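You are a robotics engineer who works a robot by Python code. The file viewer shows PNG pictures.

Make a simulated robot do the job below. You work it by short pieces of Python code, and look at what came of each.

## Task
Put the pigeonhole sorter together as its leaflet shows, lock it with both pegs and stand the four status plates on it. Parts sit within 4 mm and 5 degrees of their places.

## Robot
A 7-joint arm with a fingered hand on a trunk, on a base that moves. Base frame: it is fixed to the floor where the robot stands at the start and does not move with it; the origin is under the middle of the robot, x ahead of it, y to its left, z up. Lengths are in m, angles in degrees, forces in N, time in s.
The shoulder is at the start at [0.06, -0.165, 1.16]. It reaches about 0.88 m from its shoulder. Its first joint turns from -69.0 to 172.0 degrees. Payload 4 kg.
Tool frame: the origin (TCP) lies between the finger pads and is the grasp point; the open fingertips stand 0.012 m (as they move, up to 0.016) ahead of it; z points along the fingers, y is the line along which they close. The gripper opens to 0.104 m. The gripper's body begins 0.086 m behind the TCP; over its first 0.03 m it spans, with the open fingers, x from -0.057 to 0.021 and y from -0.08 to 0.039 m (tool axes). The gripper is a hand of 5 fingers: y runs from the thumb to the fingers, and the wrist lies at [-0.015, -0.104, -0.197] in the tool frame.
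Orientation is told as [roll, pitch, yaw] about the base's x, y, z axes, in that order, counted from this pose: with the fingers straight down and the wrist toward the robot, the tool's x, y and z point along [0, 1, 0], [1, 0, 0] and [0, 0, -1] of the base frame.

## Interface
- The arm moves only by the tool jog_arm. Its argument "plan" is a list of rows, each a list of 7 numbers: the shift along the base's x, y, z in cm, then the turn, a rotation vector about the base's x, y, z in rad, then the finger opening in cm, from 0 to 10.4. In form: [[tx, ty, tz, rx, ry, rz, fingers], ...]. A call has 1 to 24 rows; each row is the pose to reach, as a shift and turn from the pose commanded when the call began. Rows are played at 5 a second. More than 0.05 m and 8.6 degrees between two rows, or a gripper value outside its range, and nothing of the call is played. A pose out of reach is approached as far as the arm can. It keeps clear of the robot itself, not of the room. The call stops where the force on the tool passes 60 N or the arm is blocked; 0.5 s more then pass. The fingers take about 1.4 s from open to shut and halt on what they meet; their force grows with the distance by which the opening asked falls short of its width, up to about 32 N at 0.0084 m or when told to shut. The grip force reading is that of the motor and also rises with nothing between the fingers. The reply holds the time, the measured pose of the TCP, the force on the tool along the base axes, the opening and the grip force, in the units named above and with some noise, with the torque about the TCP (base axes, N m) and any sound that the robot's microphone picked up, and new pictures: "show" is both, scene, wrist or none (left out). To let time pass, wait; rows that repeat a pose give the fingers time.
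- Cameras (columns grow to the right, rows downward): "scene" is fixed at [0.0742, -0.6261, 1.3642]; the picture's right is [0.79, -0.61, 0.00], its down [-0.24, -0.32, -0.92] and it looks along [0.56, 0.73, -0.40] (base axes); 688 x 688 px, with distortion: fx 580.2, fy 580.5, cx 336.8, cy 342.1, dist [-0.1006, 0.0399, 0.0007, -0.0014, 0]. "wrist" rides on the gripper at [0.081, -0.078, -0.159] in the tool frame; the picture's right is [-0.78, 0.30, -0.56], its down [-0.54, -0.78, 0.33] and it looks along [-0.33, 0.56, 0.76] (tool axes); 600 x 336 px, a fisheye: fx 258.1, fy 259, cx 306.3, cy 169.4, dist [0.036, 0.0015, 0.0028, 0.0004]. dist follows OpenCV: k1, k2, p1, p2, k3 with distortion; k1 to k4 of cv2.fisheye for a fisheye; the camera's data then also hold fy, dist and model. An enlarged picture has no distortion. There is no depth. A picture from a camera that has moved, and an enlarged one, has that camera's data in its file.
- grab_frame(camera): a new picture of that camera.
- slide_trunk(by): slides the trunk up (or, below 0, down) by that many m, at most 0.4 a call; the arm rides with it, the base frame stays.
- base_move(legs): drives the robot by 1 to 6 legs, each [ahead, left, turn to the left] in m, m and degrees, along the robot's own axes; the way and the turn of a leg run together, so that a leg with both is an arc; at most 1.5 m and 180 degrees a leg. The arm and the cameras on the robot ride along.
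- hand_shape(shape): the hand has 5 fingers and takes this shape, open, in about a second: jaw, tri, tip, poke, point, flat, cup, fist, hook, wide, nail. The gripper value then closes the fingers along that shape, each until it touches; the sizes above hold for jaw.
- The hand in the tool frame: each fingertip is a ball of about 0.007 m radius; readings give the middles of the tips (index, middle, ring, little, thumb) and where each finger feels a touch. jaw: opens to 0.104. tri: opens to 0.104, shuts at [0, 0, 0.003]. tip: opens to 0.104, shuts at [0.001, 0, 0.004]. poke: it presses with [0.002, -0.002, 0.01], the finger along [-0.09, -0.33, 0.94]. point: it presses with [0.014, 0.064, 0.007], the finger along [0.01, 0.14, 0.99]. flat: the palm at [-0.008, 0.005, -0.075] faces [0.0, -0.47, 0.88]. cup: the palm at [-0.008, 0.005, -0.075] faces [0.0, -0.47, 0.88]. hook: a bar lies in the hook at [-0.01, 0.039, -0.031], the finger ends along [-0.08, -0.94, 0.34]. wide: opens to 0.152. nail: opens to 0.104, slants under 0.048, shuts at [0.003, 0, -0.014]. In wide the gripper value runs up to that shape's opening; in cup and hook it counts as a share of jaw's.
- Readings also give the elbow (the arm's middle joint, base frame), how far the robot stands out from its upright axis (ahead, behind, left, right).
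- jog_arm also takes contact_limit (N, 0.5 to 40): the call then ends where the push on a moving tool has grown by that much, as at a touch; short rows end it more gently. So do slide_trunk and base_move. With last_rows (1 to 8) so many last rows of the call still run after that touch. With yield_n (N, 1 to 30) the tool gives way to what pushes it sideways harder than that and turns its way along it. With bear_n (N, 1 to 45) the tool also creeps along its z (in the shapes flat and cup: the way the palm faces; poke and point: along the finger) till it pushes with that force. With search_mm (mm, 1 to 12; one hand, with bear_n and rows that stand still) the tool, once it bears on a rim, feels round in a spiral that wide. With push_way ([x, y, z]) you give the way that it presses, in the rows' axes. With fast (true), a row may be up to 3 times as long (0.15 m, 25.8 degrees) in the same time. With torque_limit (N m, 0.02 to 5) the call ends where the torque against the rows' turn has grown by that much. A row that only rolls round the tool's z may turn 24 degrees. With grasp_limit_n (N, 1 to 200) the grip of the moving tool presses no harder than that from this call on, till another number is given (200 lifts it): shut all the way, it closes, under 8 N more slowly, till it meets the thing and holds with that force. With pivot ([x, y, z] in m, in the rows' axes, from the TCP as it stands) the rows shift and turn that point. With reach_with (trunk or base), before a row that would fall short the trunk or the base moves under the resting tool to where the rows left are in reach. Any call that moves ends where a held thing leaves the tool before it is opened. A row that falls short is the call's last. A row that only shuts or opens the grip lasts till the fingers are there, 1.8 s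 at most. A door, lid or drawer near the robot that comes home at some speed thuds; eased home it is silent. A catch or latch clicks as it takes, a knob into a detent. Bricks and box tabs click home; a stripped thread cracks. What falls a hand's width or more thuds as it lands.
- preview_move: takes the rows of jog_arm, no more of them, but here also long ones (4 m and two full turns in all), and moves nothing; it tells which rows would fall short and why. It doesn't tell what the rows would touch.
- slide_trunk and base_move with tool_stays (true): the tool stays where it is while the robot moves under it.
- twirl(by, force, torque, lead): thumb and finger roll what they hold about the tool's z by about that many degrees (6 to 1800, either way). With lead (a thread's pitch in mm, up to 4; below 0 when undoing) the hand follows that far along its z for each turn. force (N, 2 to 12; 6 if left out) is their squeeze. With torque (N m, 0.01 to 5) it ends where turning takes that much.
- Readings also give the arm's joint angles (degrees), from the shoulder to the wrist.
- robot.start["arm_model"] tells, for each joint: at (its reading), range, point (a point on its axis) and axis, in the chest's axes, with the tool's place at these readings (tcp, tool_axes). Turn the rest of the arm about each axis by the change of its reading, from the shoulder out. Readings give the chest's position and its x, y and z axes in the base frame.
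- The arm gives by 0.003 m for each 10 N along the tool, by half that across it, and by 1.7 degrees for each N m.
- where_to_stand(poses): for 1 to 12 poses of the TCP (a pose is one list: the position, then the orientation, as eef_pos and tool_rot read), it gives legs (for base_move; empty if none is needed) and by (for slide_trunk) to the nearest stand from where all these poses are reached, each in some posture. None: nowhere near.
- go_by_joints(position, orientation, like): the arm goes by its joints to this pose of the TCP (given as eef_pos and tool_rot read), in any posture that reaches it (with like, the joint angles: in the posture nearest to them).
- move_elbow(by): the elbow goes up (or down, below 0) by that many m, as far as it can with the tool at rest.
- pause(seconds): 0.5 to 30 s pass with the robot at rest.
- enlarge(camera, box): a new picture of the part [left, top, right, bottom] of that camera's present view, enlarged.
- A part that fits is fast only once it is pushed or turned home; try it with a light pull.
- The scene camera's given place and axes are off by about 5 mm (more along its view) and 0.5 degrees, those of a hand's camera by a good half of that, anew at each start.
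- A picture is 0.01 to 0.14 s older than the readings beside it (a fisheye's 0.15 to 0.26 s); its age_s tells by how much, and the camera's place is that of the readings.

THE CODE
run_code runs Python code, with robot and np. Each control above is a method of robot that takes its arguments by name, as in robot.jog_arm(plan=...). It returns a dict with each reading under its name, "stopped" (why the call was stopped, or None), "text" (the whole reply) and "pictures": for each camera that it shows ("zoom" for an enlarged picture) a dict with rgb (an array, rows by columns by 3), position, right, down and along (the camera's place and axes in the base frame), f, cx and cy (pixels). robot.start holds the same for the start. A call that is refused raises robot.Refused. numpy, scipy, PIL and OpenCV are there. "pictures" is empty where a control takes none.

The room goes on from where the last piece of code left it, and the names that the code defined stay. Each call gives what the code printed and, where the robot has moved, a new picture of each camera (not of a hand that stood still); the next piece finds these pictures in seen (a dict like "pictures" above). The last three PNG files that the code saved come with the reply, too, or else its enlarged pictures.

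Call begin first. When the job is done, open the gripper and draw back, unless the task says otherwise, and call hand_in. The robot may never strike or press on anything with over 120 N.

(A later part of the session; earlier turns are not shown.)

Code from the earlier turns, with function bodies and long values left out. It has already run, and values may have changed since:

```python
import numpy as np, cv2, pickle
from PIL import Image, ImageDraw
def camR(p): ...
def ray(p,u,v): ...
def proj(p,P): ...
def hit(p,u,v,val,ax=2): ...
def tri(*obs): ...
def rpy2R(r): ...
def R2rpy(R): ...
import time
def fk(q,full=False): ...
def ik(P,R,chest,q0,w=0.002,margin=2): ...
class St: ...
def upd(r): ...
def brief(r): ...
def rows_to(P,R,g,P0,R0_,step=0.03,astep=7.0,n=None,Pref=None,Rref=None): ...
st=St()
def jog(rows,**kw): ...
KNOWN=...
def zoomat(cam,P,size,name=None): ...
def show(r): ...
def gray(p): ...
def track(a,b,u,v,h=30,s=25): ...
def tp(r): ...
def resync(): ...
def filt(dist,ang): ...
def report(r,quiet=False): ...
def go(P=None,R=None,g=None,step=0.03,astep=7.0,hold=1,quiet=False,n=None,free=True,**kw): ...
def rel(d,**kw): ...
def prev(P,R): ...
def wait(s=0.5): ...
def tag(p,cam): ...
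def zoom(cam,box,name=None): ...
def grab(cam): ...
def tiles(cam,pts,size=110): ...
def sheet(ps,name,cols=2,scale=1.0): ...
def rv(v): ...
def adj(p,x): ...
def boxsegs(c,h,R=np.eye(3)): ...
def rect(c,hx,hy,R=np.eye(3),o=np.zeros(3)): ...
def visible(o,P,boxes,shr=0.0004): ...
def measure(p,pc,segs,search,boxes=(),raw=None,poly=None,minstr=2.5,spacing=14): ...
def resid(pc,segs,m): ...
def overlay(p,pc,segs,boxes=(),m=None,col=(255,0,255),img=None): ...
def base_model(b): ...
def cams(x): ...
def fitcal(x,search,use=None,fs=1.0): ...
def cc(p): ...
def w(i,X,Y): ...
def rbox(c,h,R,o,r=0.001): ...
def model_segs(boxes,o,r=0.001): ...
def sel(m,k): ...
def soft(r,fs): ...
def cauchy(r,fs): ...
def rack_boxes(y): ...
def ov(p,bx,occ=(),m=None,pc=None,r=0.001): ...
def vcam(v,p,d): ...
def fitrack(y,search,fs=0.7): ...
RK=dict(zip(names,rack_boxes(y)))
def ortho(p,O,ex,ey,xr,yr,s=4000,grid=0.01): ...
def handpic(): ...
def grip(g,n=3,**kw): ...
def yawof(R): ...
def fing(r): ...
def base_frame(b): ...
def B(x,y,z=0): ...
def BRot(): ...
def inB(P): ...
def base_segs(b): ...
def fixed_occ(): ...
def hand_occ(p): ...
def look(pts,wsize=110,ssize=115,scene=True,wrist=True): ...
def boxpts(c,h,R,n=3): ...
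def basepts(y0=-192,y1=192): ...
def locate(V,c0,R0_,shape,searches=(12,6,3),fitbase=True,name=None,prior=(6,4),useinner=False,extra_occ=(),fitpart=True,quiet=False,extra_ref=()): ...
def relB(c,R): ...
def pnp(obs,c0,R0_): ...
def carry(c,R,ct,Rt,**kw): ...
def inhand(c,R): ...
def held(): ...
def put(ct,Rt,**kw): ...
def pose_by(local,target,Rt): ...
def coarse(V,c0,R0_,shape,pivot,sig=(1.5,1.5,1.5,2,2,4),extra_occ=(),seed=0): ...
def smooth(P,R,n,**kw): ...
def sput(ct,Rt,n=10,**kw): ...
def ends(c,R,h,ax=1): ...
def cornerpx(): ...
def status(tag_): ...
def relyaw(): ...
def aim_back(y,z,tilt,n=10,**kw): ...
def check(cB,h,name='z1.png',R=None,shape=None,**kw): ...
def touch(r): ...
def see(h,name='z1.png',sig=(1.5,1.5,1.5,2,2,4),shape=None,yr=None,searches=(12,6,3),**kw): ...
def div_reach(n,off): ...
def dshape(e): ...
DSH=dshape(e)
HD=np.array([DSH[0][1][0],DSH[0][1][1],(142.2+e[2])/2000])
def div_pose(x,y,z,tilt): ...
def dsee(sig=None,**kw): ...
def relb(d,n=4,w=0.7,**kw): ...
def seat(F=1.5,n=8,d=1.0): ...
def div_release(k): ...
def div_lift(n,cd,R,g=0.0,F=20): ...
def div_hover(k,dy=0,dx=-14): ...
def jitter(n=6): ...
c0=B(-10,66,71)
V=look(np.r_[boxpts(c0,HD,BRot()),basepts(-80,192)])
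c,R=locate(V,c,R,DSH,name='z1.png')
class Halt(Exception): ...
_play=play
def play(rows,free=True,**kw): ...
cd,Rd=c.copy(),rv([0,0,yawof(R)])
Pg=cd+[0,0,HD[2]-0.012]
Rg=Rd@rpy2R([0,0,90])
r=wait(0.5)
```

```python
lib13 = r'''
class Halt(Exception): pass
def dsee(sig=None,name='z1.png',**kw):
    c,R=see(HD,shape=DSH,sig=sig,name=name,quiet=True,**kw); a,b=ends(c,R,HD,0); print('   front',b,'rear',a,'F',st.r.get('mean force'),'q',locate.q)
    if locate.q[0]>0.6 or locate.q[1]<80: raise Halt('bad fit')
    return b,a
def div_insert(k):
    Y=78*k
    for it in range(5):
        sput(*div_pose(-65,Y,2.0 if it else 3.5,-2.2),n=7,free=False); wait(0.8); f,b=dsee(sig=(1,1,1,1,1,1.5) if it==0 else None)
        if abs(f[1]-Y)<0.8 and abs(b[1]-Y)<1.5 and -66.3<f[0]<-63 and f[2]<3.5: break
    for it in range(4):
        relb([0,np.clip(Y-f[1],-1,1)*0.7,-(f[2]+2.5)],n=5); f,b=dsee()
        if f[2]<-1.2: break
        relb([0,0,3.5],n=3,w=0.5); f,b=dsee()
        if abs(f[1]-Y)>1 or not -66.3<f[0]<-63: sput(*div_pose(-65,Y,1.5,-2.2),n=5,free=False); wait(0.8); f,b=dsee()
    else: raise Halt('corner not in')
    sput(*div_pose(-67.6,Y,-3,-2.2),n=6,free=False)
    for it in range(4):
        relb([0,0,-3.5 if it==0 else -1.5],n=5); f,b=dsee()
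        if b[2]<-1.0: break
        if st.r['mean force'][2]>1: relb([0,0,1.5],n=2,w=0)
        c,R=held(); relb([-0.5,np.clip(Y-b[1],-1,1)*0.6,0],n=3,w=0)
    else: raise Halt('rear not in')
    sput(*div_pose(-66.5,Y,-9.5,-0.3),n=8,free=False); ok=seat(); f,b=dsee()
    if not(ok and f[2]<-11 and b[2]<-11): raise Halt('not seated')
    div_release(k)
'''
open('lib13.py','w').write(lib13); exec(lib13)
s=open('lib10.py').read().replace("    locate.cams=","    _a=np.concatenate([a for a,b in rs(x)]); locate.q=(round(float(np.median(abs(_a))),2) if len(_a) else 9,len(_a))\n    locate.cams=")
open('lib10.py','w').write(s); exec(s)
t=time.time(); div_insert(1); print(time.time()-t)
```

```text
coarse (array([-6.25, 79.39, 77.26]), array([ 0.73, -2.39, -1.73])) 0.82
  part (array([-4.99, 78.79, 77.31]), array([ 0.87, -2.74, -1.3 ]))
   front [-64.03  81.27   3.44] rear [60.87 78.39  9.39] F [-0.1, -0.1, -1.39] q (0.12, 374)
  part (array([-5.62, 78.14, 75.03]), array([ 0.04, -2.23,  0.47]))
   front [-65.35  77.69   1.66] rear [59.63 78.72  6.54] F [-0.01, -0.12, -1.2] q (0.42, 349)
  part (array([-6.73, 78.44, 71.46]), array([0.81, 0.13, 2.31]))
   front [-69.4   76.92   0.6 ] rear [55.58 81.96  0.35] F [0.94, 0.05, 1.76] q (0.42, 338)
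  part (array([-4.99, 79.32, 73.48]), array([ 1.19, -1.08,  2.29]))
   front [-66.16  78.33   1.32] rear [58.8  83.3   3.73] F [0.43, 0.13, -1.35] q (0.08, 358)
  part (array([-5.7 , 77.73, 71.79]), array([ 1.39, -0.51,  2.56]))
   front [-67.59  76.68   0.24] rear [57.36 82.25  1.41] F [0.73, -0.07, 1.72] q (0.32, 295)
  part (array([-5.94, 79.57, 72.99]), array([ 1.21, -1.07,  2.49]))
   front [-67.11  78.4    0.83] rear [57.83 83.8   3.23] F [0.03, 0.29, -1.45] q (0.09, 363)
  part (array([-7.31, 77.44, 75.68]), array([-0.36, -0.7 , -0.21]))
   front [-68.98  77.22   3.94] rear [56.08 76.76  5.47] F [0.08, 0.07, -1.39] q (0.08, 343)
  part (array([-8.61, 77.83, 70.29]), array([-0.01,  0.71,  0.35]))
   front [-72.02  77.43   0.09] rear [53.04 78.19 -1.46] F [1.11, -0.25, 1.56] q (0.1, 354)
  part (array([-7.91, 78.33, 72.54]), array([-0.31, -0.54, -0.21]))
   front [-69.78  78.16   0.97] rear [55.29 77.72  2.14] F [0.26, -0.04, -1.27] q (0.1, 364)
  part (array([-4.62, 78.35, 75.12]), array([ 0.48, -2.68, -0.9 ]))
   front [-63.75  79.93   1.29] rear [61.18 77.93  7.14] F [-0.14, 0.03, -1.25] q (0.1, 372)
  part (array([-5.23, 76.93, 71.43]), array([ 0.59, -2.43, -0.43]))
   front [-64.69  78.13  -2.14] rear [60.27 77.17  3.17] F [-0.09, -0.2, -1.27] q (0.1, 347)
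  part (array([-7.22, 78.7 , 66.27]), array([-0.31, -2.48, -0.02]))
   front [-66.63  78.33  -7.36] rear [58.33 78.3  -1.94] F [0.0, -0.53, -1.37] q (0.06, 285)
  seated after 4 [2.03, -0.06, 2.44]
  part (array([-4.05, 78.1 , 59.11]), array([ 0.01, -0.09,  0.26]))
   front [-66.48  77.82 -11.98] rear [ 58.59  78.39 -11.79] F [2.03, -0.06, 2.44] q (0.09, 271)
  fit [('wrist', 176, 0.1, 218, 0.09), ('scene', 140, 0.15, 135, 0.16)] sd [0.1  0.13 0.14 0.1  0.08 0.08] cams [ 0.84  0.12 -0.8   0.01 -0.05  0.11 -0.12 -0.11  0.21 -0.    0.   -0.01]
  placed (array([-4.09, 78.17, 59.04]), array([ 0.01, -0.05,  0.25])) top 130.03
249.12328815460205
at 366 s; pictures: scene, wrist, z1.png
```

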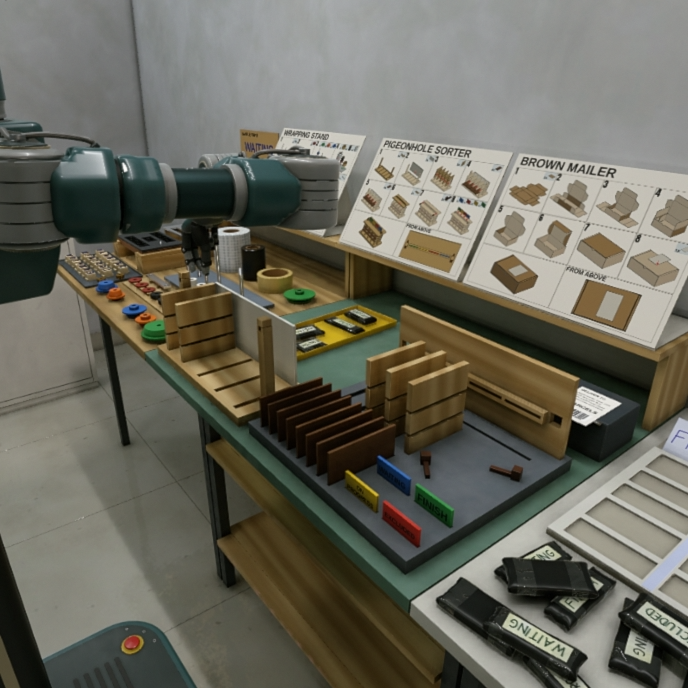

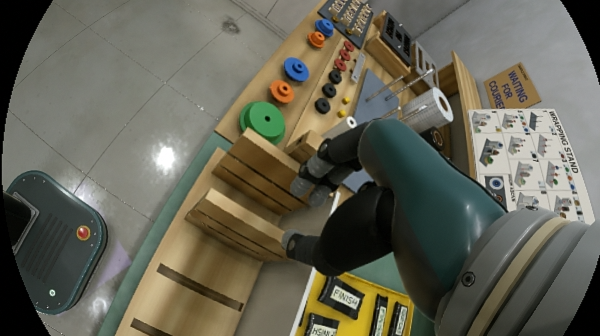

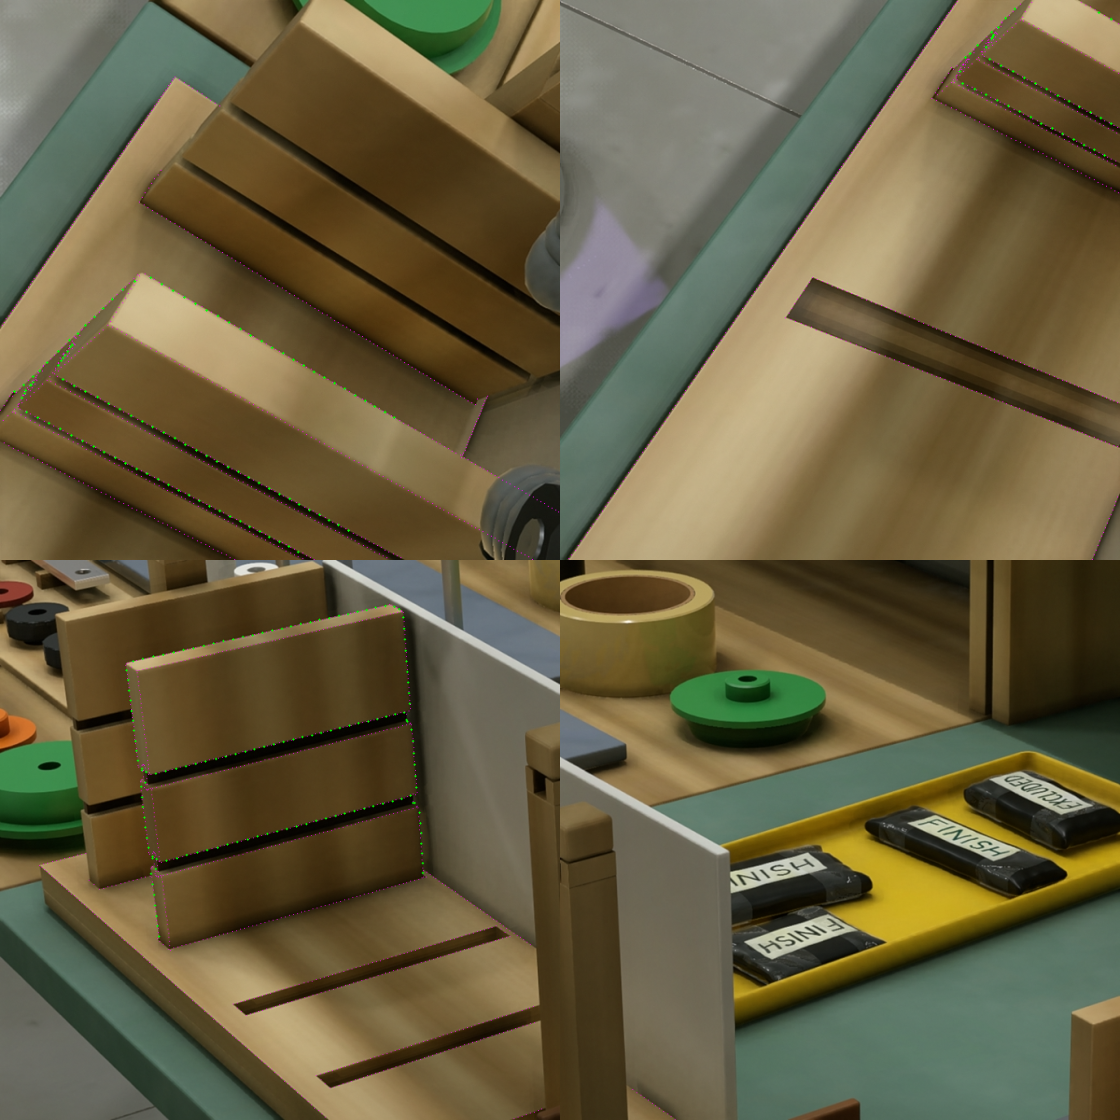

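```python
lib14 = r'''
def wiggle(axis,a=0.9,down=0.0,cyc=1):
    d=BRot()@np.array(axis,float); rows=[]; seq=[0.5,1,0.5,0,-0.5,-1,-0.5,0]*cyc
    for i,s in enumerate(seq): rows.append([float(v) for v in [*(d*s*a/10+np.array([0,0,-down/10*(i+1)/len(seq)])),0,0,0,st.g*100]])
    return play(rows,free=False)
def div_reach(n,off):
    c,h,R=RK[n]; top=c[2]+h[2]; R=rv([0,0,yawof(R)]); cd=np.array([c[0],c[1],top-HD[2]])
    Pg=cd+R@[off,0,HD[2]-0.012]; Rg=R@rpy2R([0,0,90])
    go([st.C[0],st.C[1],max(st.C[2],1.04)],quiet=True)
    t=prev([Pg[0],Pg[1],1.04],Rg)
    assert t.startswith('every'),t
    go([Pg[0],Pg[1],1.04],Rg,g=0.026,quiet=True); go(Pg+[0,0,0.035],Rg,quiet=True,hold=2)
    r=go(Pg,Rg,step=0.006,contact_limit=4); assert not r['stopped']
    return cd,R
def div_lift(n,cd,R,F=18):
    grip(0.017,n=2); grip(0,n=3,grasp_limit_n=F); r=wait(0.5); fing(r); print(touch(r)); inhand(cd,R)
    r=rel([0,0,0.020],step=0.003,free=False,quiet=True); r=wait(0.5); print('  F',r['mean force']); assert not r['stopped'] and r['mean force'][2]>-4
    RK.pop(n)
    r=rel([0,0,0.175],step=0.015,quiet=True); assert not r['stopped']
def div_insert(k):
    Y=78*k
    for it in range(5):
        sput(*div_pose(-64.8,Y,2.0 if it else 4,-2.2),n=7,free=False); wait(0.8); f,b=dsee()
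        if abs(f[1]-Y)<1.0 and abs(b[1]-Y)<1.8 and -66.0<f[0]<-63 and f[2]<4.5: break
    for it in range(4):
        relb([0,np.clip(Y-f[1],-1,1)*0.8,-(f[2]+0.8)],n=5,w=0); wiggle([0,1,0],1.0,1.3); wait(0.7); f,b=dsee()
        if f[2]<-0.9: break
        relb([0,0,3.5],n=3,w=0.5); f,b=dsee()
        if abs(f[1]-Y)>1 or not -66<f[0]<-63 or abs(b[1]-Y)>2 or b[2]-f[2]<3: sput(*div_pose(-64.8,Y,1.5,-2.2),n=5,free=False); wait(0.8); f,b=dsee()
    else: raise Halt('corner not in')
    sput(*div_pose(-67.6,Y,-3,-2.2),n=6,free=False)
    for it in range(4):
        relb([0,0,-3.5 if it==0 else -1.5],n=5); f,b=dsee()
        if b[2]<-1.0: break
        if st.r['mean force'][2]>1: relb([0,0,1.5],n=2,w=0)
        c,R=held(); relb([-0.5,np.clip(Y-b[1],-1,1)*0.6,0],n=3,w=0)
    else: raise Halt('rear not in')
    sput(*div_pose(-66.5,Y,-9.5,-0.3),n=8,free=False); ok=seat(); f,b=dsee()
    if not(ok and f[2]<-11 and b[2]<-11): raise Halt('not seated')
    div_release(k)
def small(name='z1.png',s=0.55):
    I=Image.open(name); I.resize((int(I.width*s),int(I.height*s)),Image.LANCZOS).save(name)
'''
open('lib14.py','w').write(lib14); exec(lib14)
cd,Rd=div_reach('d3',0.0); div_lift('d3',cd,Rd); div_hover(0); f,b=dsee(sig=(2,2,2,2,2,3)); div_insert(0); small()
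```

```text
t 374.1 P [0.6973, 0.013, 0.9416] rpy [-0.1, 0.3, 88.9] F [1.1, 0.7, -0.1] M [0.01, -0.03, 0.0] w 0.0255 gf 0.1 q [69.8, 48.9, -78.1, 71.1, 114.3, -70.3, -75.9]   
  w 0.0068 gf 18.7 tips [[0.0081, 0.0103, 0.0035], [-0.009, 0.0096, 0.0037], [-0.0243, -0.0065, -0.0639], [-0.0362, -0.006, -0.0698], [0.0004, -0.011, 0.0033]] [] meanF [0.03, 0.25, 0.08] M [0.0, 0.01, -0.01]
['touch: [[0.0084, 0.0068, 0.0038], [-0.0089, 0.0062, 0.0046], -, -, [-0.0001, -0.0058, 0.0031]]']
  F [-0.13, -0.2, -1.42]
  coarse (array([-22.52,   0.33,  88.72]), array([-1.03, -1.18,  0.7 ])) 0.8
  part (array([-21.65,  -1.17,  87.95]), array([-0.86, -0.79,  0.77]))
   front [-83.18  -3.09  16.12] rear [41.87 -1.38 17.84] F [0.11, 0.01, -1.31] q (0.06, 457)
  part (array([-6.73, -0.67, 78.03]), array([-0.62, -1.87, -0.2 ]))
   front [-66.92  -1.23   5.04] rear [58.09 -1.66  9.13] F [-0.3, 0.09, -1.32] q (0.12, 538)
  part (array([-3.68,  0.38, 74.78]), array([ 0.3 , -2.68, -0.3 ]))
   front [-62.83   1.08   0.95] rear [62.11  0.41  6.8 ] F [-0.03, 0.06, -1.43] q (0.11, 542)
  part (array([-4.56,  0.46, 75.53]), array([ 0.05, -2.81,  0.2 ]))
   front [-63.55   0.31   1.57] rear [61.38  0.75  7.69] F [0.1, -0.04, -1.21] q (0.1, 645)
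  part (array([-5.08,  0.28, 71.88]), array([ 0.11, -2.84,  0.19]))
   front [-64.02   0.22  -2.11] rear [60.9   0.62  4.08] F [0.28, 0.1, -1.41] q (0.11, 579)
  part (array([-7.47,  0.03, 66.69]), array([ 0.06, -2.67,  0.26]))
   front [-66.64  -0.17  -7.13] rear [58.3   0.39 -1.31] F [0.27, -0.23, -1.24] q (0.07, 417)
  seated after 5 [0.44, 0.49, 2.41]
  part (array([-4.44,  0.  , 58.96]), array([ 0.1 , -0.03,  0.26]))
   front [-66.94  -0.15 -12.06] rear [ 58.13   0.41 -12.  ] F [0.44, 0.49, 2.41] q (0.08, 381)
  fit [('wrist', 197, 0.14, 208, 0.16), ('scene', 220, 0.16, 190, 0.15)] sd [0.1  0.13 0.13 0.1  0.07 0.07] cams [ 0.77  0.   -0.33 -0.02 -0.02  0.05 -0.02  0.03 -0.17 -0.   -0.   -0.01]
  placed (array([-4.4 ,  0.22, 58.94]), array([ 0.05, -0.05,  0.25])) top 129.92
at 421 s; pictures: scene, wrist, z1.png
```

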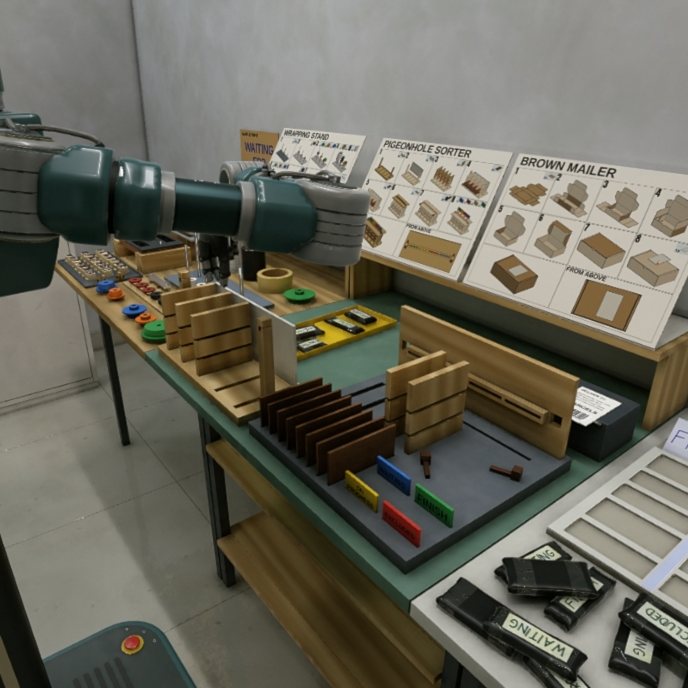

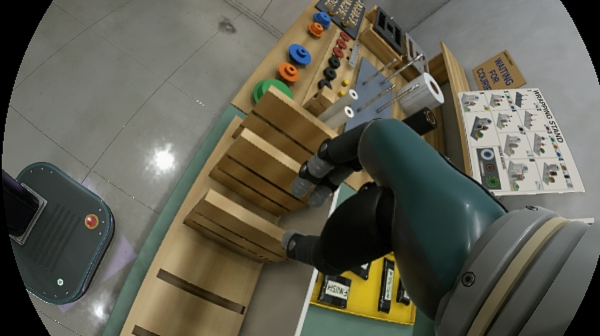

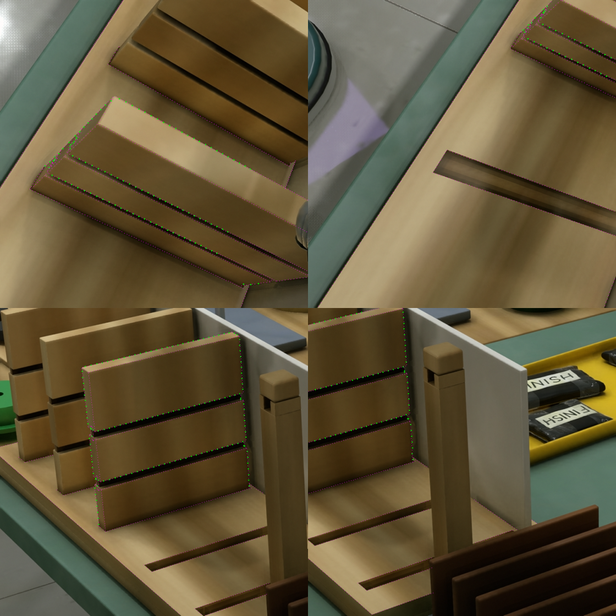

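```python
cd,Rd=div_reach('d4',0.0); div_lift('d4',cd,Rd); div_hover(-1); f,b=dsee(sig=(2,2,2,2,2,3)); div_insert(-1); small()
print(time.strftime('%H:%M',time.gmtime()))
```

```text
t 428.3 P [0.6985, -0.0371, 0.9399] rpy [0.0, 0.0, 89.0] F [-0.2, 0.3, -0.3] M [-0.02, -0.02, -0.01] w 0.0252 gf 0.0 q [68.9, 50.9, -76.5, 65.6, 116.2, -74.1, -82.8]   
  w 0.014 gf 17.9 tips [[0.0083, 0.0122, 0.0032], [-0.0085, 0.0118, 0.0029], [-0.0256, -0.0061, -0.0646], [-0.0377, -0.0053, -0.0702], [-0.0002, -0.0097, 0.0007]] [] meanF [0.27, 0.05, -0.26] M [0.02, -0.02, 0.01]
['touch: [[0.0073, 0.0075, 0.0029], [-0.0097, 0.0067, 0.0026], -, -, [0.0, -0.0047, 0.001]]']
  F [0.03, -0.17, -1.34]
  coarse (array([-21.52, -79.57,  90.72]), array([-2.14, -0.95,  1.85])) 0.8
  part (array([-21.8 , -79.74,  88.68]), array([-2.74, -0.84,  2.33]))
   front [-83.17 -85.68  16.93] rear [ 41.79 -80.55  18.63] F [0.23, -0.21, -1.3] q (0.08, 448)
  part (array([ -5.58, -79.78,  76.9 ]), array([-2.67, -2.65, -3.14]))
   front [-64.76 -79.81   3.09] rear [ 59.99 -86.53   9.04] F [0.25, 0.1, -1.37] q (0.13, 393)
  part (array([ -4.59, -78.35,  74.69]), array([ 0.18, -2.62,  2.34]))
   front [-63.76 -80.62   0.91] rear [ 61.08 -75.51   6.64] F [-0.12, 0.09, -1.34] q (0.12, 422)
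  part (array([ -5.61, -78.67,  76.04]), array([-0.18, -0.92,  2.14]))
   front [-66.95 -81.21   4.06] rear [ 58.02 -76.53   6.06] F [0.0, 0.2, -1.45] q (0.1, 444)
  part (array([ -5.2 , -77.76,  74.95]), array([ 0.13, -2.17,  0.18]))
   front [-65.   -77.79   1.64] rear [ 59.99 -77.4    6.38] F [-0.02, -0.01, -1.46] q (0.06, 397)
  part (array([ -7.69, -80.03,  73.66]), array([ 0.63, -1.31, -0.47]))
   front [-68.59 -78.73   1.28] rear [ 56.45 -79.77   4.12] F [0.59, -0.23, 0.64] q (0.27, 362)
  part (array([ -6.67, -80.5 ,  76.84]), array([ 0.28, -2.35, -0.68]))
   front [-66.24 -79.43   3.36] rear [ 58.72 -80.92   8.48] F [-0.07, 0.51, -1.57] q (0.39, 360)
  part (array([ -6.55, -77.83,  74.05]), array([-1.27, -1.21, -0.36]))
   front [-67.58 -79.04   1.76] rear [ 57.47 -79.8    4.42] F [0.06, 0.1, -1.01] q (0.75, 316)
Traceback (most recent call last):
  File "code66", line 2, in <module>
    cd,Rd=div_reach('d4',0.0); div_lift('d4',cd,Rd); div_hover(-1); f,b=dsee(sig=(2,2,2,2,2,3)); div_insert(-1); small()
                                                                                                 ~~~~~~~~~~^^^^
Halt: bad fit
at 464 s; pictures: scene, wrist, z1.png
```

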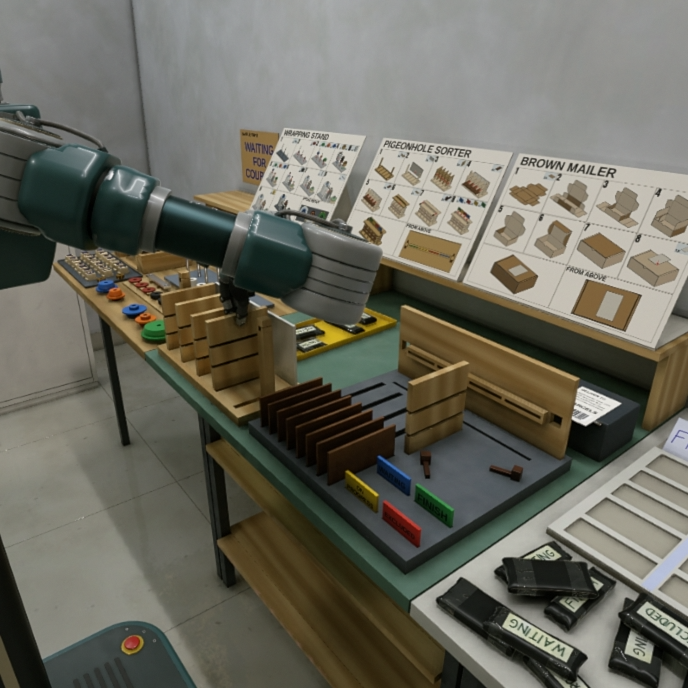

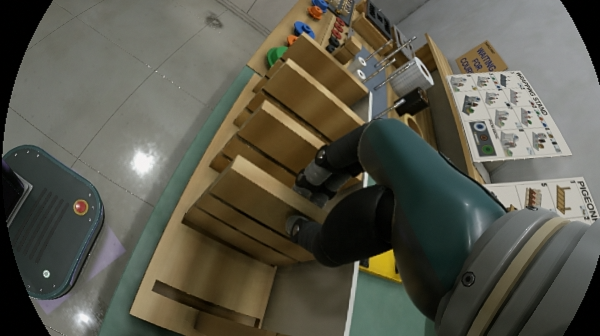

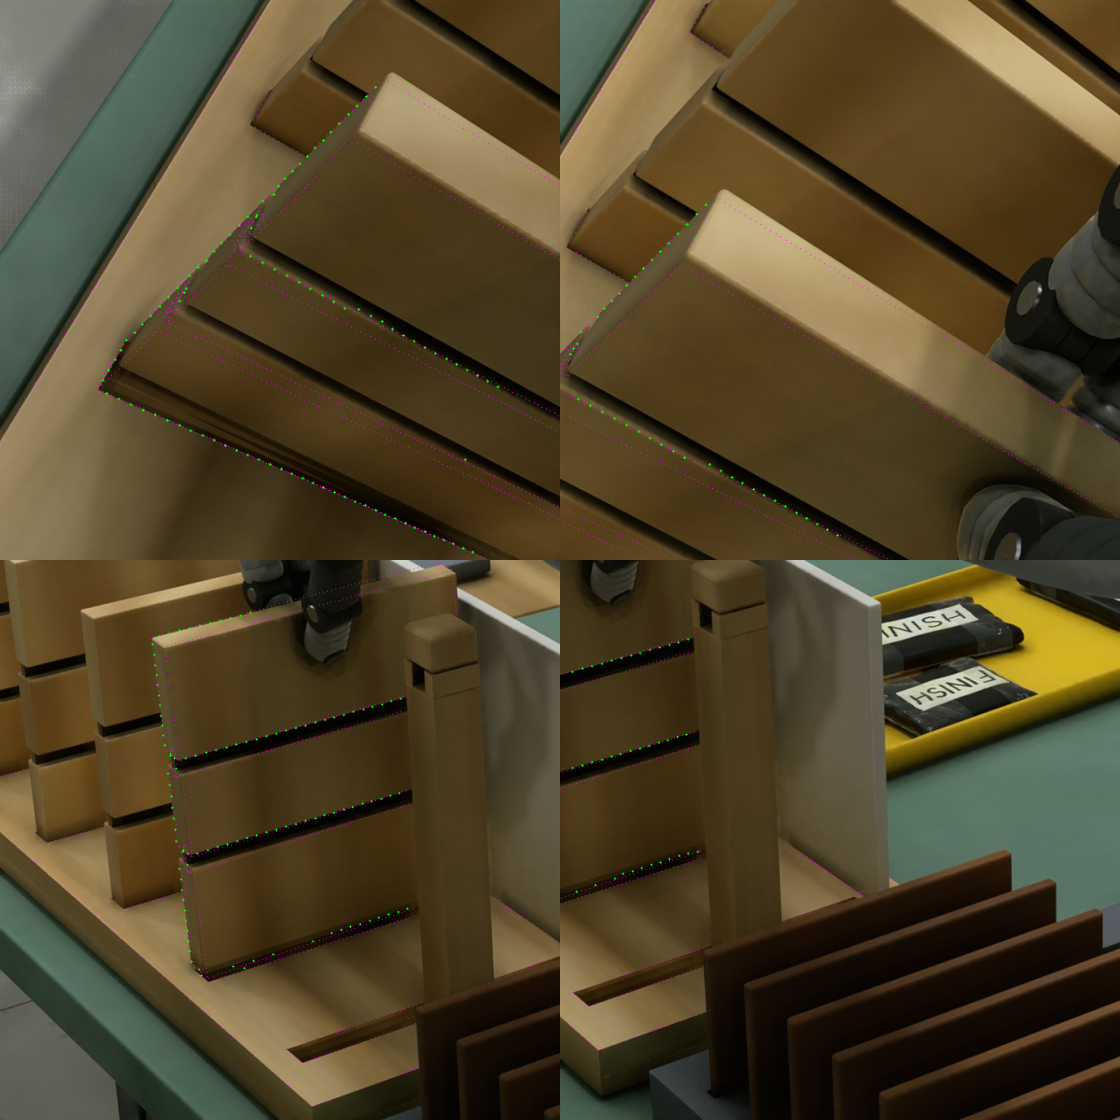

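```python
print(st.r['elbow'],st.q); fing(st.r)
lib15 = r'''
def elbow(by):
    r=upd(robot.move_elbow(by=by)); report(r,True); print('  elbow',r['elbow'],r['joint angles']); return r
def seeok(h,shape,sig=None,name='z1.png',sig2=(2,2,2,2,2,3),qmax=0.35,nmin=80,**kw):
    hc,hR=st.hc.copy(),st.hR.copy()
    c,R=see(h,shape=shape,sig=sig,name=name,quiet=True,**kw)
    if locate.q[0]>qmax or locate.q[1]<nmin:
        st.hc,st.hR=hc,hR; wait(0.8); c,R=see(h,shape=shape,sig=sig2,name=name,quiet=True,**kw)
        if locate.q[0]>qmax*1.8 or locate.q[1]<nmin: st.hc,st.hR=hc,hR; raise Halt('bad fit %s'%(locate.q,))
    return c,R
def dsee(sig=None,name='z1.png',**kw):
    c,R=seeok(HD,DSH,sig,name,**kw); a,b=ends(c,R,HD,0); print('   front',b,'rear',a,'F',st.r.get('mean force'),'q',locate.q); return b,a
'''
open('lib15.py','w').write(lib15); exec(lib15)
relb([-3,0,8],n=5); elbow(0.08); wait(1)
f,b=dsee(sig=(2,2,2,2,2,3)); small()
```

```text
[0.4436, -0.1294, 1.1701] [ 67.4  37.  -87.2 111.8  76.2 -45.1 -15.4]
  w 0.0108 gf 18.0 tips [[0.0087, 0.0108, 0.0034], [-0.0081, 0.0119, 0.0037], [-0.0256, -0.0061, -0.0646], [-0.0377, -0.0053, -0.0702], [0.0015, -0.0099, 0.002]] [] meanF [0.06, 0.1, -1.01] M [-0.01, -0.01, -0.01]
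  elbow [0.4641, -0.1237, 1.2456] [83.9, 35.7, -106.5, 112.6, 80.7, -31.6, -10.0]
  coarse (array([ -8.49, -77.11,  80.95]), array([-2.33, -1.24, -1.34])) 0.88
  part (array([ -8.33, -76.13,  78.8 ]), array([-3.81, -0.69, -0.28]))
  coarse (array([ -8.51, -77.1 ,  80.79]), array([-2.37, -1.28, -1.35])) 0.88
  part (array([ -8.35, -76.09,  78.79]), array([-3.82, -0.69, -0.29]))
   front [-70.05 -80.53   7.2 ] rear [ 55.02 -81.11   8.72] F [0.22, 0.06, -1.57] q (0.44, 363)
at 469 s; pictures: scene, wrist, z1.png
```

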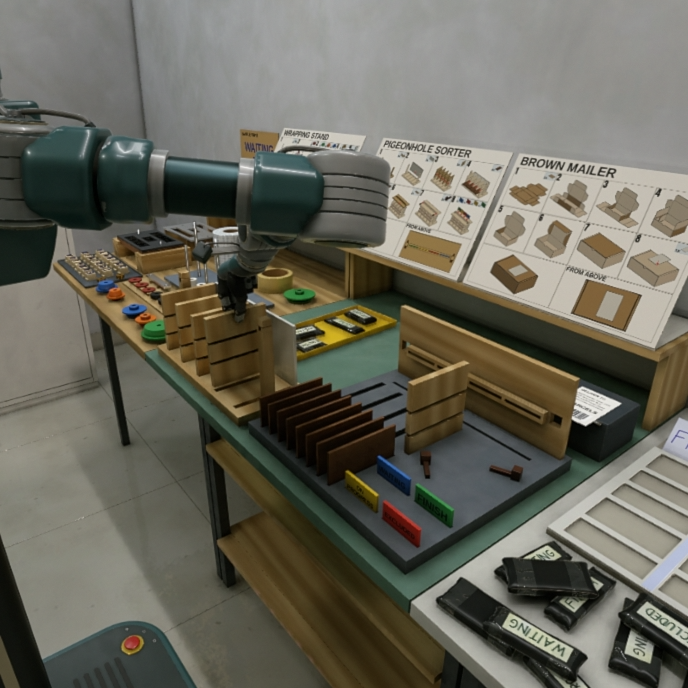

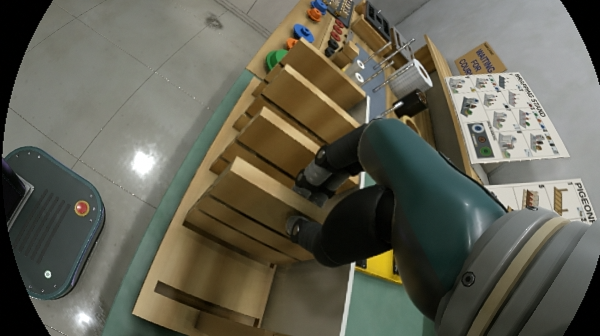

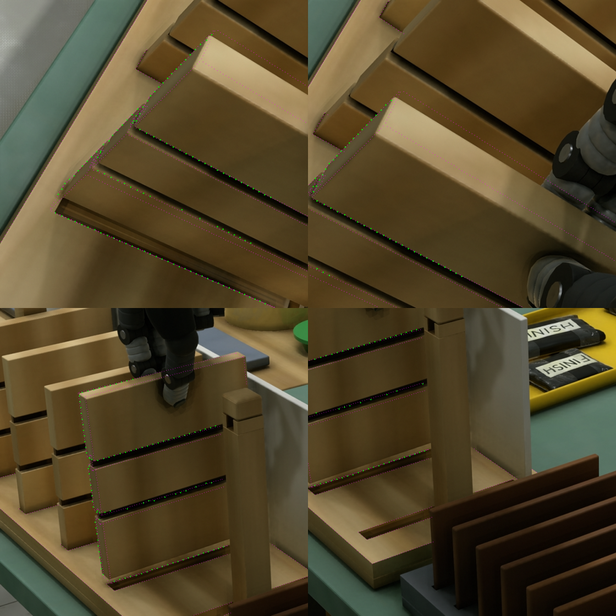

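```python
s=open('lib10.py').read().replace("len(_a))\n","len(_a),int((abs(_a)<0.6).sum()))\n")
open('lib10.py','w').write(s); exec(s)
lib16 = r'''
def multi(V,c,R,shape,starts,name='z1.png',**kw):
    best=None
    for w in starts:
        D=BRot()@rv(w[3:])@BRot().T; c1,R1=locate(V,st.C+D@(c-st.C)+BRot()@np.array(w[:3])/1000,D@R,shape,searches=(9,4),quiet=True,**kw)
        if best is None or locate.q[2]>best[0][2]: best=(locate.q,c1,R1)
        if locate.q[0]<0.16 and locate.q[2]>0.85*locate.q[1] and locate.q[2]>=best[0][2]: break
    c,R=locate(V,best[1],best[2],shape,searches=(4,3),quiet=True,name=name,**kw); print('  multi',relB(c,R),locate.q); return c,R
LEANS=[(0,0,0,a,b,0) for a,b in((0,0),(2,0),(-2,0),(0,1.5),(0,-1.5),(4,0),(-4,0),(2,-1.5),(2,1.5),(-2,1.5),(-2,-1.5),(6,0))]
def seeok(h,shape,sig=None,name='z1.png',starts=None,qmax=0.25,nmin=80,**kw):
    c0,R0_=held(); hc,hR=st.hc.copy(),st.hR.copy()
    c,R=see(h,shape=shape,sig=sig,name=name,quiet=True,**kw)
    if locate.q[0]>qmax or locate.q[1]<nmin:
        c,R=multi(see.V,c0,R0_,shape,starts or LEANS,name,**kw); inhand(c,R)
        if locate.q[0]>qmax*2.2 or locate.q[1]<nmin: st.hc,st.hR=hc,hR; raise Halt('bad fit %s'%(locate.q,))
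    return c,R
'''
open('lib16.py','w').write(lib16); exec(lib16)
t=time.time(); c,R=held(); c,R=multi(see.V,c,R,DSH,LEANS); inhand(c,R); print(time.time()-t,ends(c,R,HD,0)); small(s=0.7)
```

```text
multi (array([ -8.  , -74.99,  80.03]), array([ 0.36, -1.77, -0.96])) (0.09, 426, 416)
16.348522663116455 (array([ 56.69, -75.63,  11.  ]), array([-68.31, -73.51,   7.15]))
at 469 s; pictures: z1.png
```

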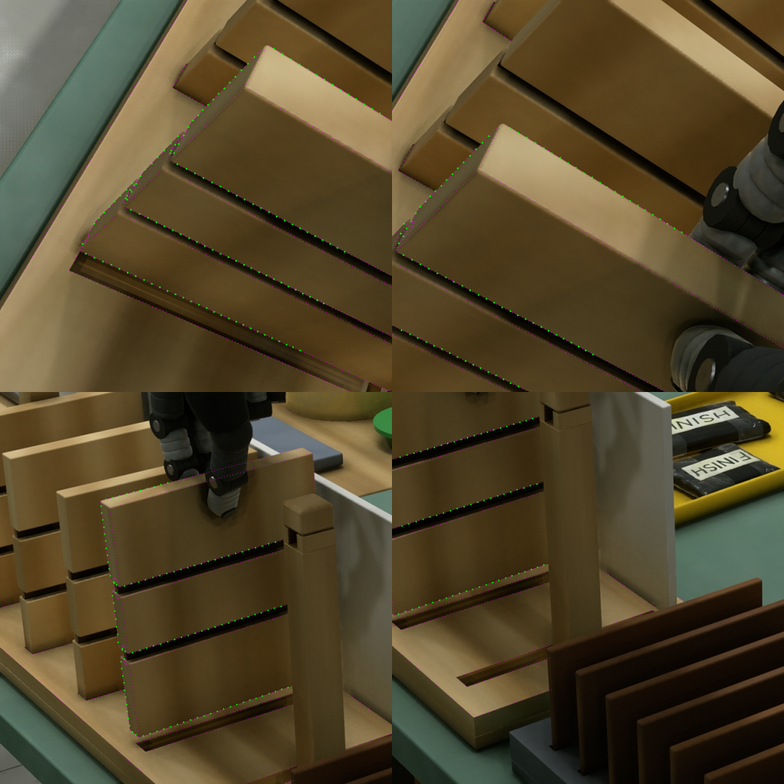

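```python
div_insert(-1); small(); print(st.r['elbow'])
```

```text
part (array([ -4.68, -78.41,  77.98]), array([ 0.06, -2.23,  0.07]))
   front [-64.41 -78.41   4.61] rear [ 60.57 -78.26   9.48] F [-0.24, 0.05, -1.47] q (0.09, 443, 424)
  part (array([ -4.33, -77.85,  75.77]), array([ 0.12, -2.27,  0.05]))
   front [-64.02 -77.75   2.37] rear [ 60.96 -77.65   7.31] F [-0.07, -0.26, -1.49] q (0.1, 420, 413)
  part (array([ -5.1 , -78.73,  72.83]), array([-0.25, -0.72, -0.17]))
  multi (array([ -4.07, -76.08,  72.12]), array([ 1.76, -1.22, -0.83])) (0.09, 424, 412)
   front [-65.06 -72.99  -0.13] rear [ 59.97 -74.83   2.5 ] F [1.25, 0.15, 1.29] q (0.09, 424, 412)
  part (array([ -3.53, -76.98,  74.59]), array([ 0.95, -2.52, -0.67]))
   front [-62.87 -75.07   0.93] rear [ 62.08 -76.57   6.42] F [-0.27, -0.06, -1.46] q (0.08, 392, 379)
  part (array([ -5.07, -78.04,  74.38]), array([ 0.09, -2.41, -0.08]))
   front [-64.57 -77.84   0.82] rear [ 60.4  -78.02   6.08] F [0.0, 0.05, -1.25] q (0.08, 437, 431)
  part (array([ -6.83, -78.45,  72.54]), array([-0.31, -1.41,  2.28]))
   front [-67.54 -81.29   0.04] rear [ 57.4  -76.31   3.11] F [0.65, 0.07, -0.31] q (0.13, 444, 400)
  part (array([ -6.94, -78.22,  75.4 ]), array([ 0.36, -1.16,  1.98]))
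   front [-68.   -79.91   3.16] rear [ 56.97 -75.6    5.7 ] F [0.23, -0.18, -1.4] q (0.09, 432, 416)
  part (array([ -4.53, -77.94,  75.42]), array([-0.05, -2.24,  0.1 ]))
   front [-64.24 -78.11   2.04] rear [ 60.74 -77.89   6.94] F [0.07, 0.04, -1.02] q (0.09, 444, 430)
  part (array([ -4.82, -78.16,  71.26]), array([ 0.07, -2.28, -0.4 ]))
   front [-64.48 -77.64  -2.16] rear [ 60.49 -78.52   2.82] F [0.32, 0.18, -1.11] q (0.13, 414, 383)
  part (array([ -7.47, -78.37,  67.96]), array([ 2.42, -3.29, -0.59]))
  multi (array([ -7.75, -79.21,  67.79]), array([-0.8 , -2.33, -0.42])) (0.28, 286, 225)
   front [-67.35 -79.77  -5.69] rear [ 57.62 -80.64  -0.58] F [-0.44, -0.23, -1.21] q (0.28, 286, 225)
  part (array([ -8.05, -77.46,  64.75]), array([-0.37, -3.28, -0.28]))
   front [-66.42 -77.63  -9.7 ] rear [ 58.45 -78.23  -2.54] F [0.08, -0.29, -1.5] q (0.1, 327, 314)
  seated after 5 [0.42, -0.21, 2.88]
  part (array([ -3.6 , -77.63,  59.03]), array([-0.26, -0.02, -0.27]))
   front [-66.12 -77.66 -11.97] rear [ 58.95 -78.25 -11.94] F [0.42, -0.21, 2.88] q (0.07, 320, 309)
  fit [('wrist', 251, 0.06, 239, 0.2), ('scene', 143, 0.13, 130, 0.08)] sd [0.1  0.13 0.13 0.1  0.08 0.06] cams [ 0.8   0.12 -1.42  0.05  0.   -0.   -0.14 -0.09  0.37 -0.    0.   -0.  ]
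  placed (array([ -3.66, -77.86,  59.03]), array([ 0.02, -0.03, -0.27])) top 130.02
[0.4679, -0.1273, 1.2746]
at 513 s; pictures: scene, wrist, z1.png
```

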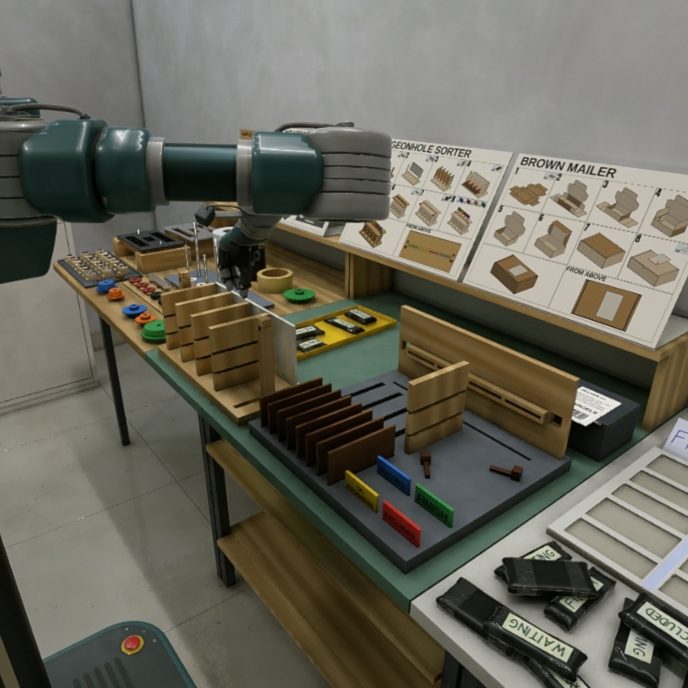

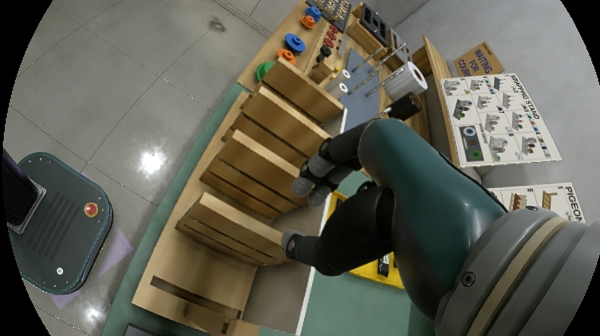

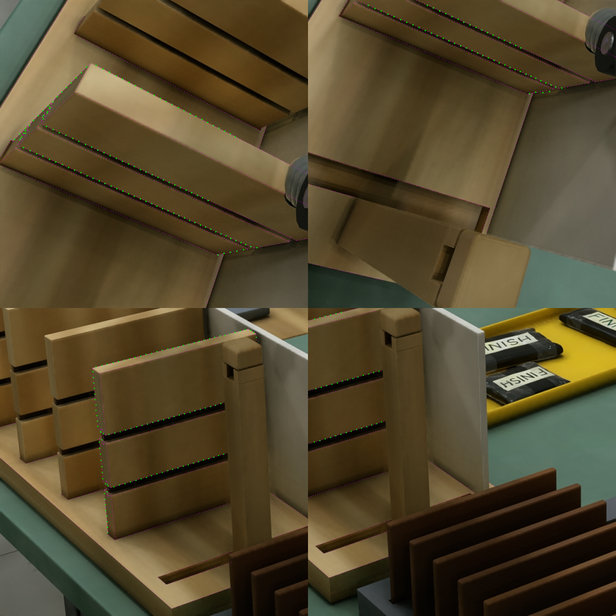

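```python
cd,Rd=div_reach('d5',0.028); div_lift('d5',cd,Rd,F=20)
ct,Rt=div_pose(-75,-156+16,175,-2); c,R=held(); put([ct[0],ct[1],c[2]],BRot(),step=0.02,quiet=True); wait(0.8); print(st.r['elbow'])
if st.r['elbow'][2]<1.33: elbow(1.34-st.r['elbow'][2]); wait(0.8)
st.hR=st.CR.T@BRot()@rv([0,-3,0]); st.hc=st.hc+st.CR.T@BRot()@np.array([0.003,0,-0.0015])
f,b=dsee(sig=(2,2,2,2,3,3)); small()
```

```text
t 520.6 P [0.7236, -0.0882, 0.9417] rpy [-0.1, 0.1, 88.7] F [-1.7, 0.3, -0.6] M [-0.04, -0.01, -0.02] w 0.0272 gf 0.0 q [71.0, 45.8, -79.7, 47.2, 120.0, -79.3, -95.1]   
  w 0.0108 gf 20.0 tips [[0.008, 0.0112, 0.0032], [-0.0089, 0.0112, 0.003], [-0.0244, -0.0055, -0.0651], [-0.0368, -0.0057, -0.0708], [0.0012, -0.0095, 0.0025]] [] meanF [-0.37, 0.19, 0.89] M [0.03, 0.0, 0.03]
['touch: [[0.0077, 0.0064, 0.0024], [-0.0088, 0.0074, 0.0034], -, -, [0.0005, -0.0052, 0.0022]]']
  F [0.35, 0.2, -1.24]
[0.4425, -0.1607, 1.2736]
  elbow [0.4425, -0.1607, 1.2736] [86.3, 42.8, -76.5, 111.6, 104.9, -66.7, -21.8]
  coarse (array([ -13.17, -138.99,  250.55]), array([-0.43, -2.99, -1.03])) 0.77
  part (array([ -13.65, -140.32,  249.5 ]), array([-0.94, -2.88, -1.09]))
   front [ -72.54 -140.35  175.46] rear [  52.36 -142.68  181.76] F [0.05, -0.22, -1.1] q (0.08, 504, 490)
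at 536 s; pictures: scene, wrist, z1.png
```

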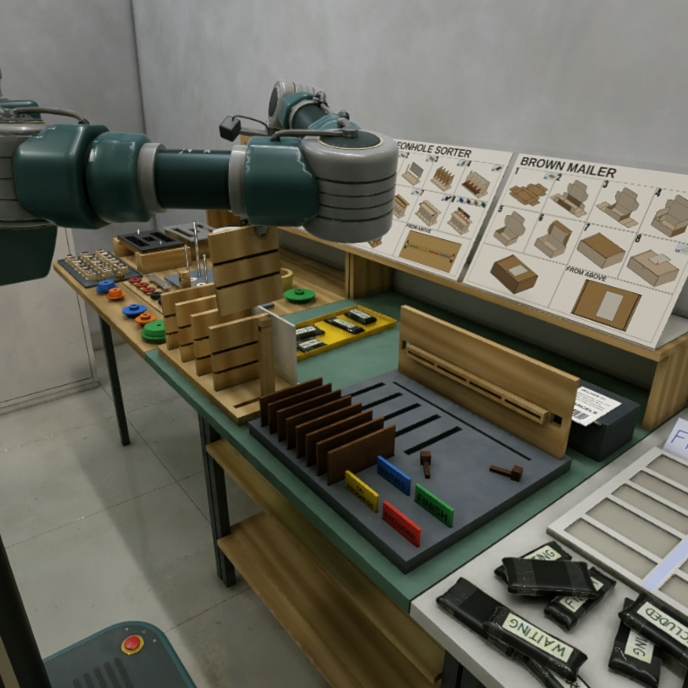

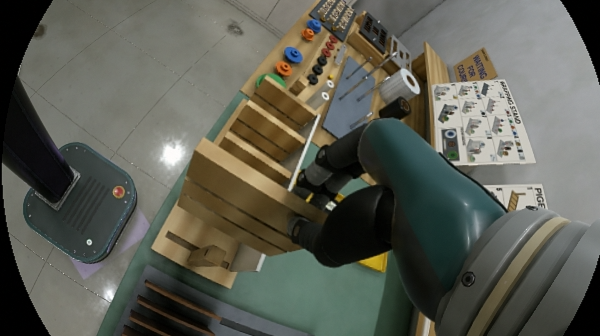

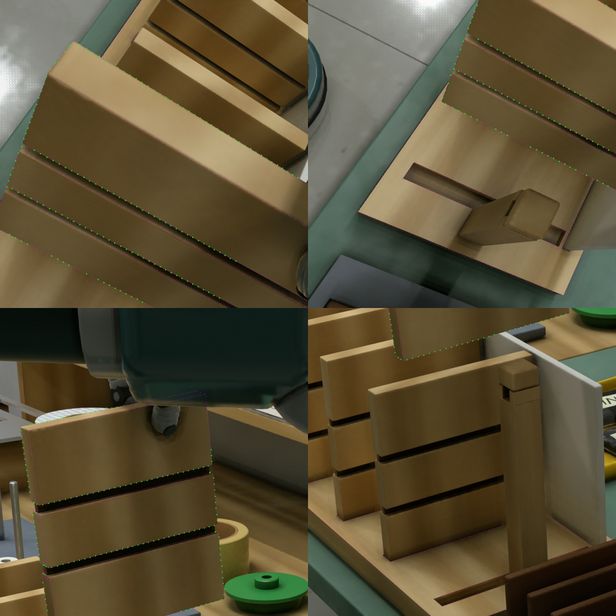

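```python
put(*div_pose(-71,-140,70,-1.5),step=0.012,quiet=True); wait(0.5)
print(st.r['elbow']); elbow(0.07); wait(0.5); f,b=dsee()
r=put(*div_pose(-69,-144,10,-1.5),step=0.006,contact_limit=3); wait(0.8); f,b=dsee(); print(inB(st.C))
a=zoomat('scene',st.C+[0,0,0.02],70); b=zoomat('wrist',st.C,150); sheet([a,b],'z2.png',scale=0.8); small()
```

```text
[0.4334, -0.1633, 1.2174]
  elbow [0.4403, -0.1625, 1.246] [82.2, 43.3, -90.0, 108.9, 102.1, -53.5, -30.8]
  part (array([  -7.02, -140.73,  141.99]), array([-0.18, -2.58, -0.08]))
   front [ -66.31 -140.88   68.26] rear [  58.64 -141.05   73.88] F [0.37, 0.16, -1.26] q (0.06, 512, 500)
t 542.4 P [0.5722, 0.2227, 0.9687] rpy [2.5, -1.2, 90.4] F [-0.3, 0.1, -0.6] M [0.02, -0.06, -0.01] w 0.0105 gf 20.0 q [75.4, 42.5, -91.5, 105.3, 99.6, -49.9, -35.3]   
  part (array([  -8.3 , -143.02,   83.46]), array([ 0.12, -1.67, -0.09]))
   front [ -68.75 -142.77   10.68] rear [  56.27 -142.98   14.32] F [0.2, -0.1, -1.27] q (0.09, 465, 450)
[  17.589  -143.2715  143.7134]
at 543 s; pictures: scene, wrist, z2.png, z1.png
```

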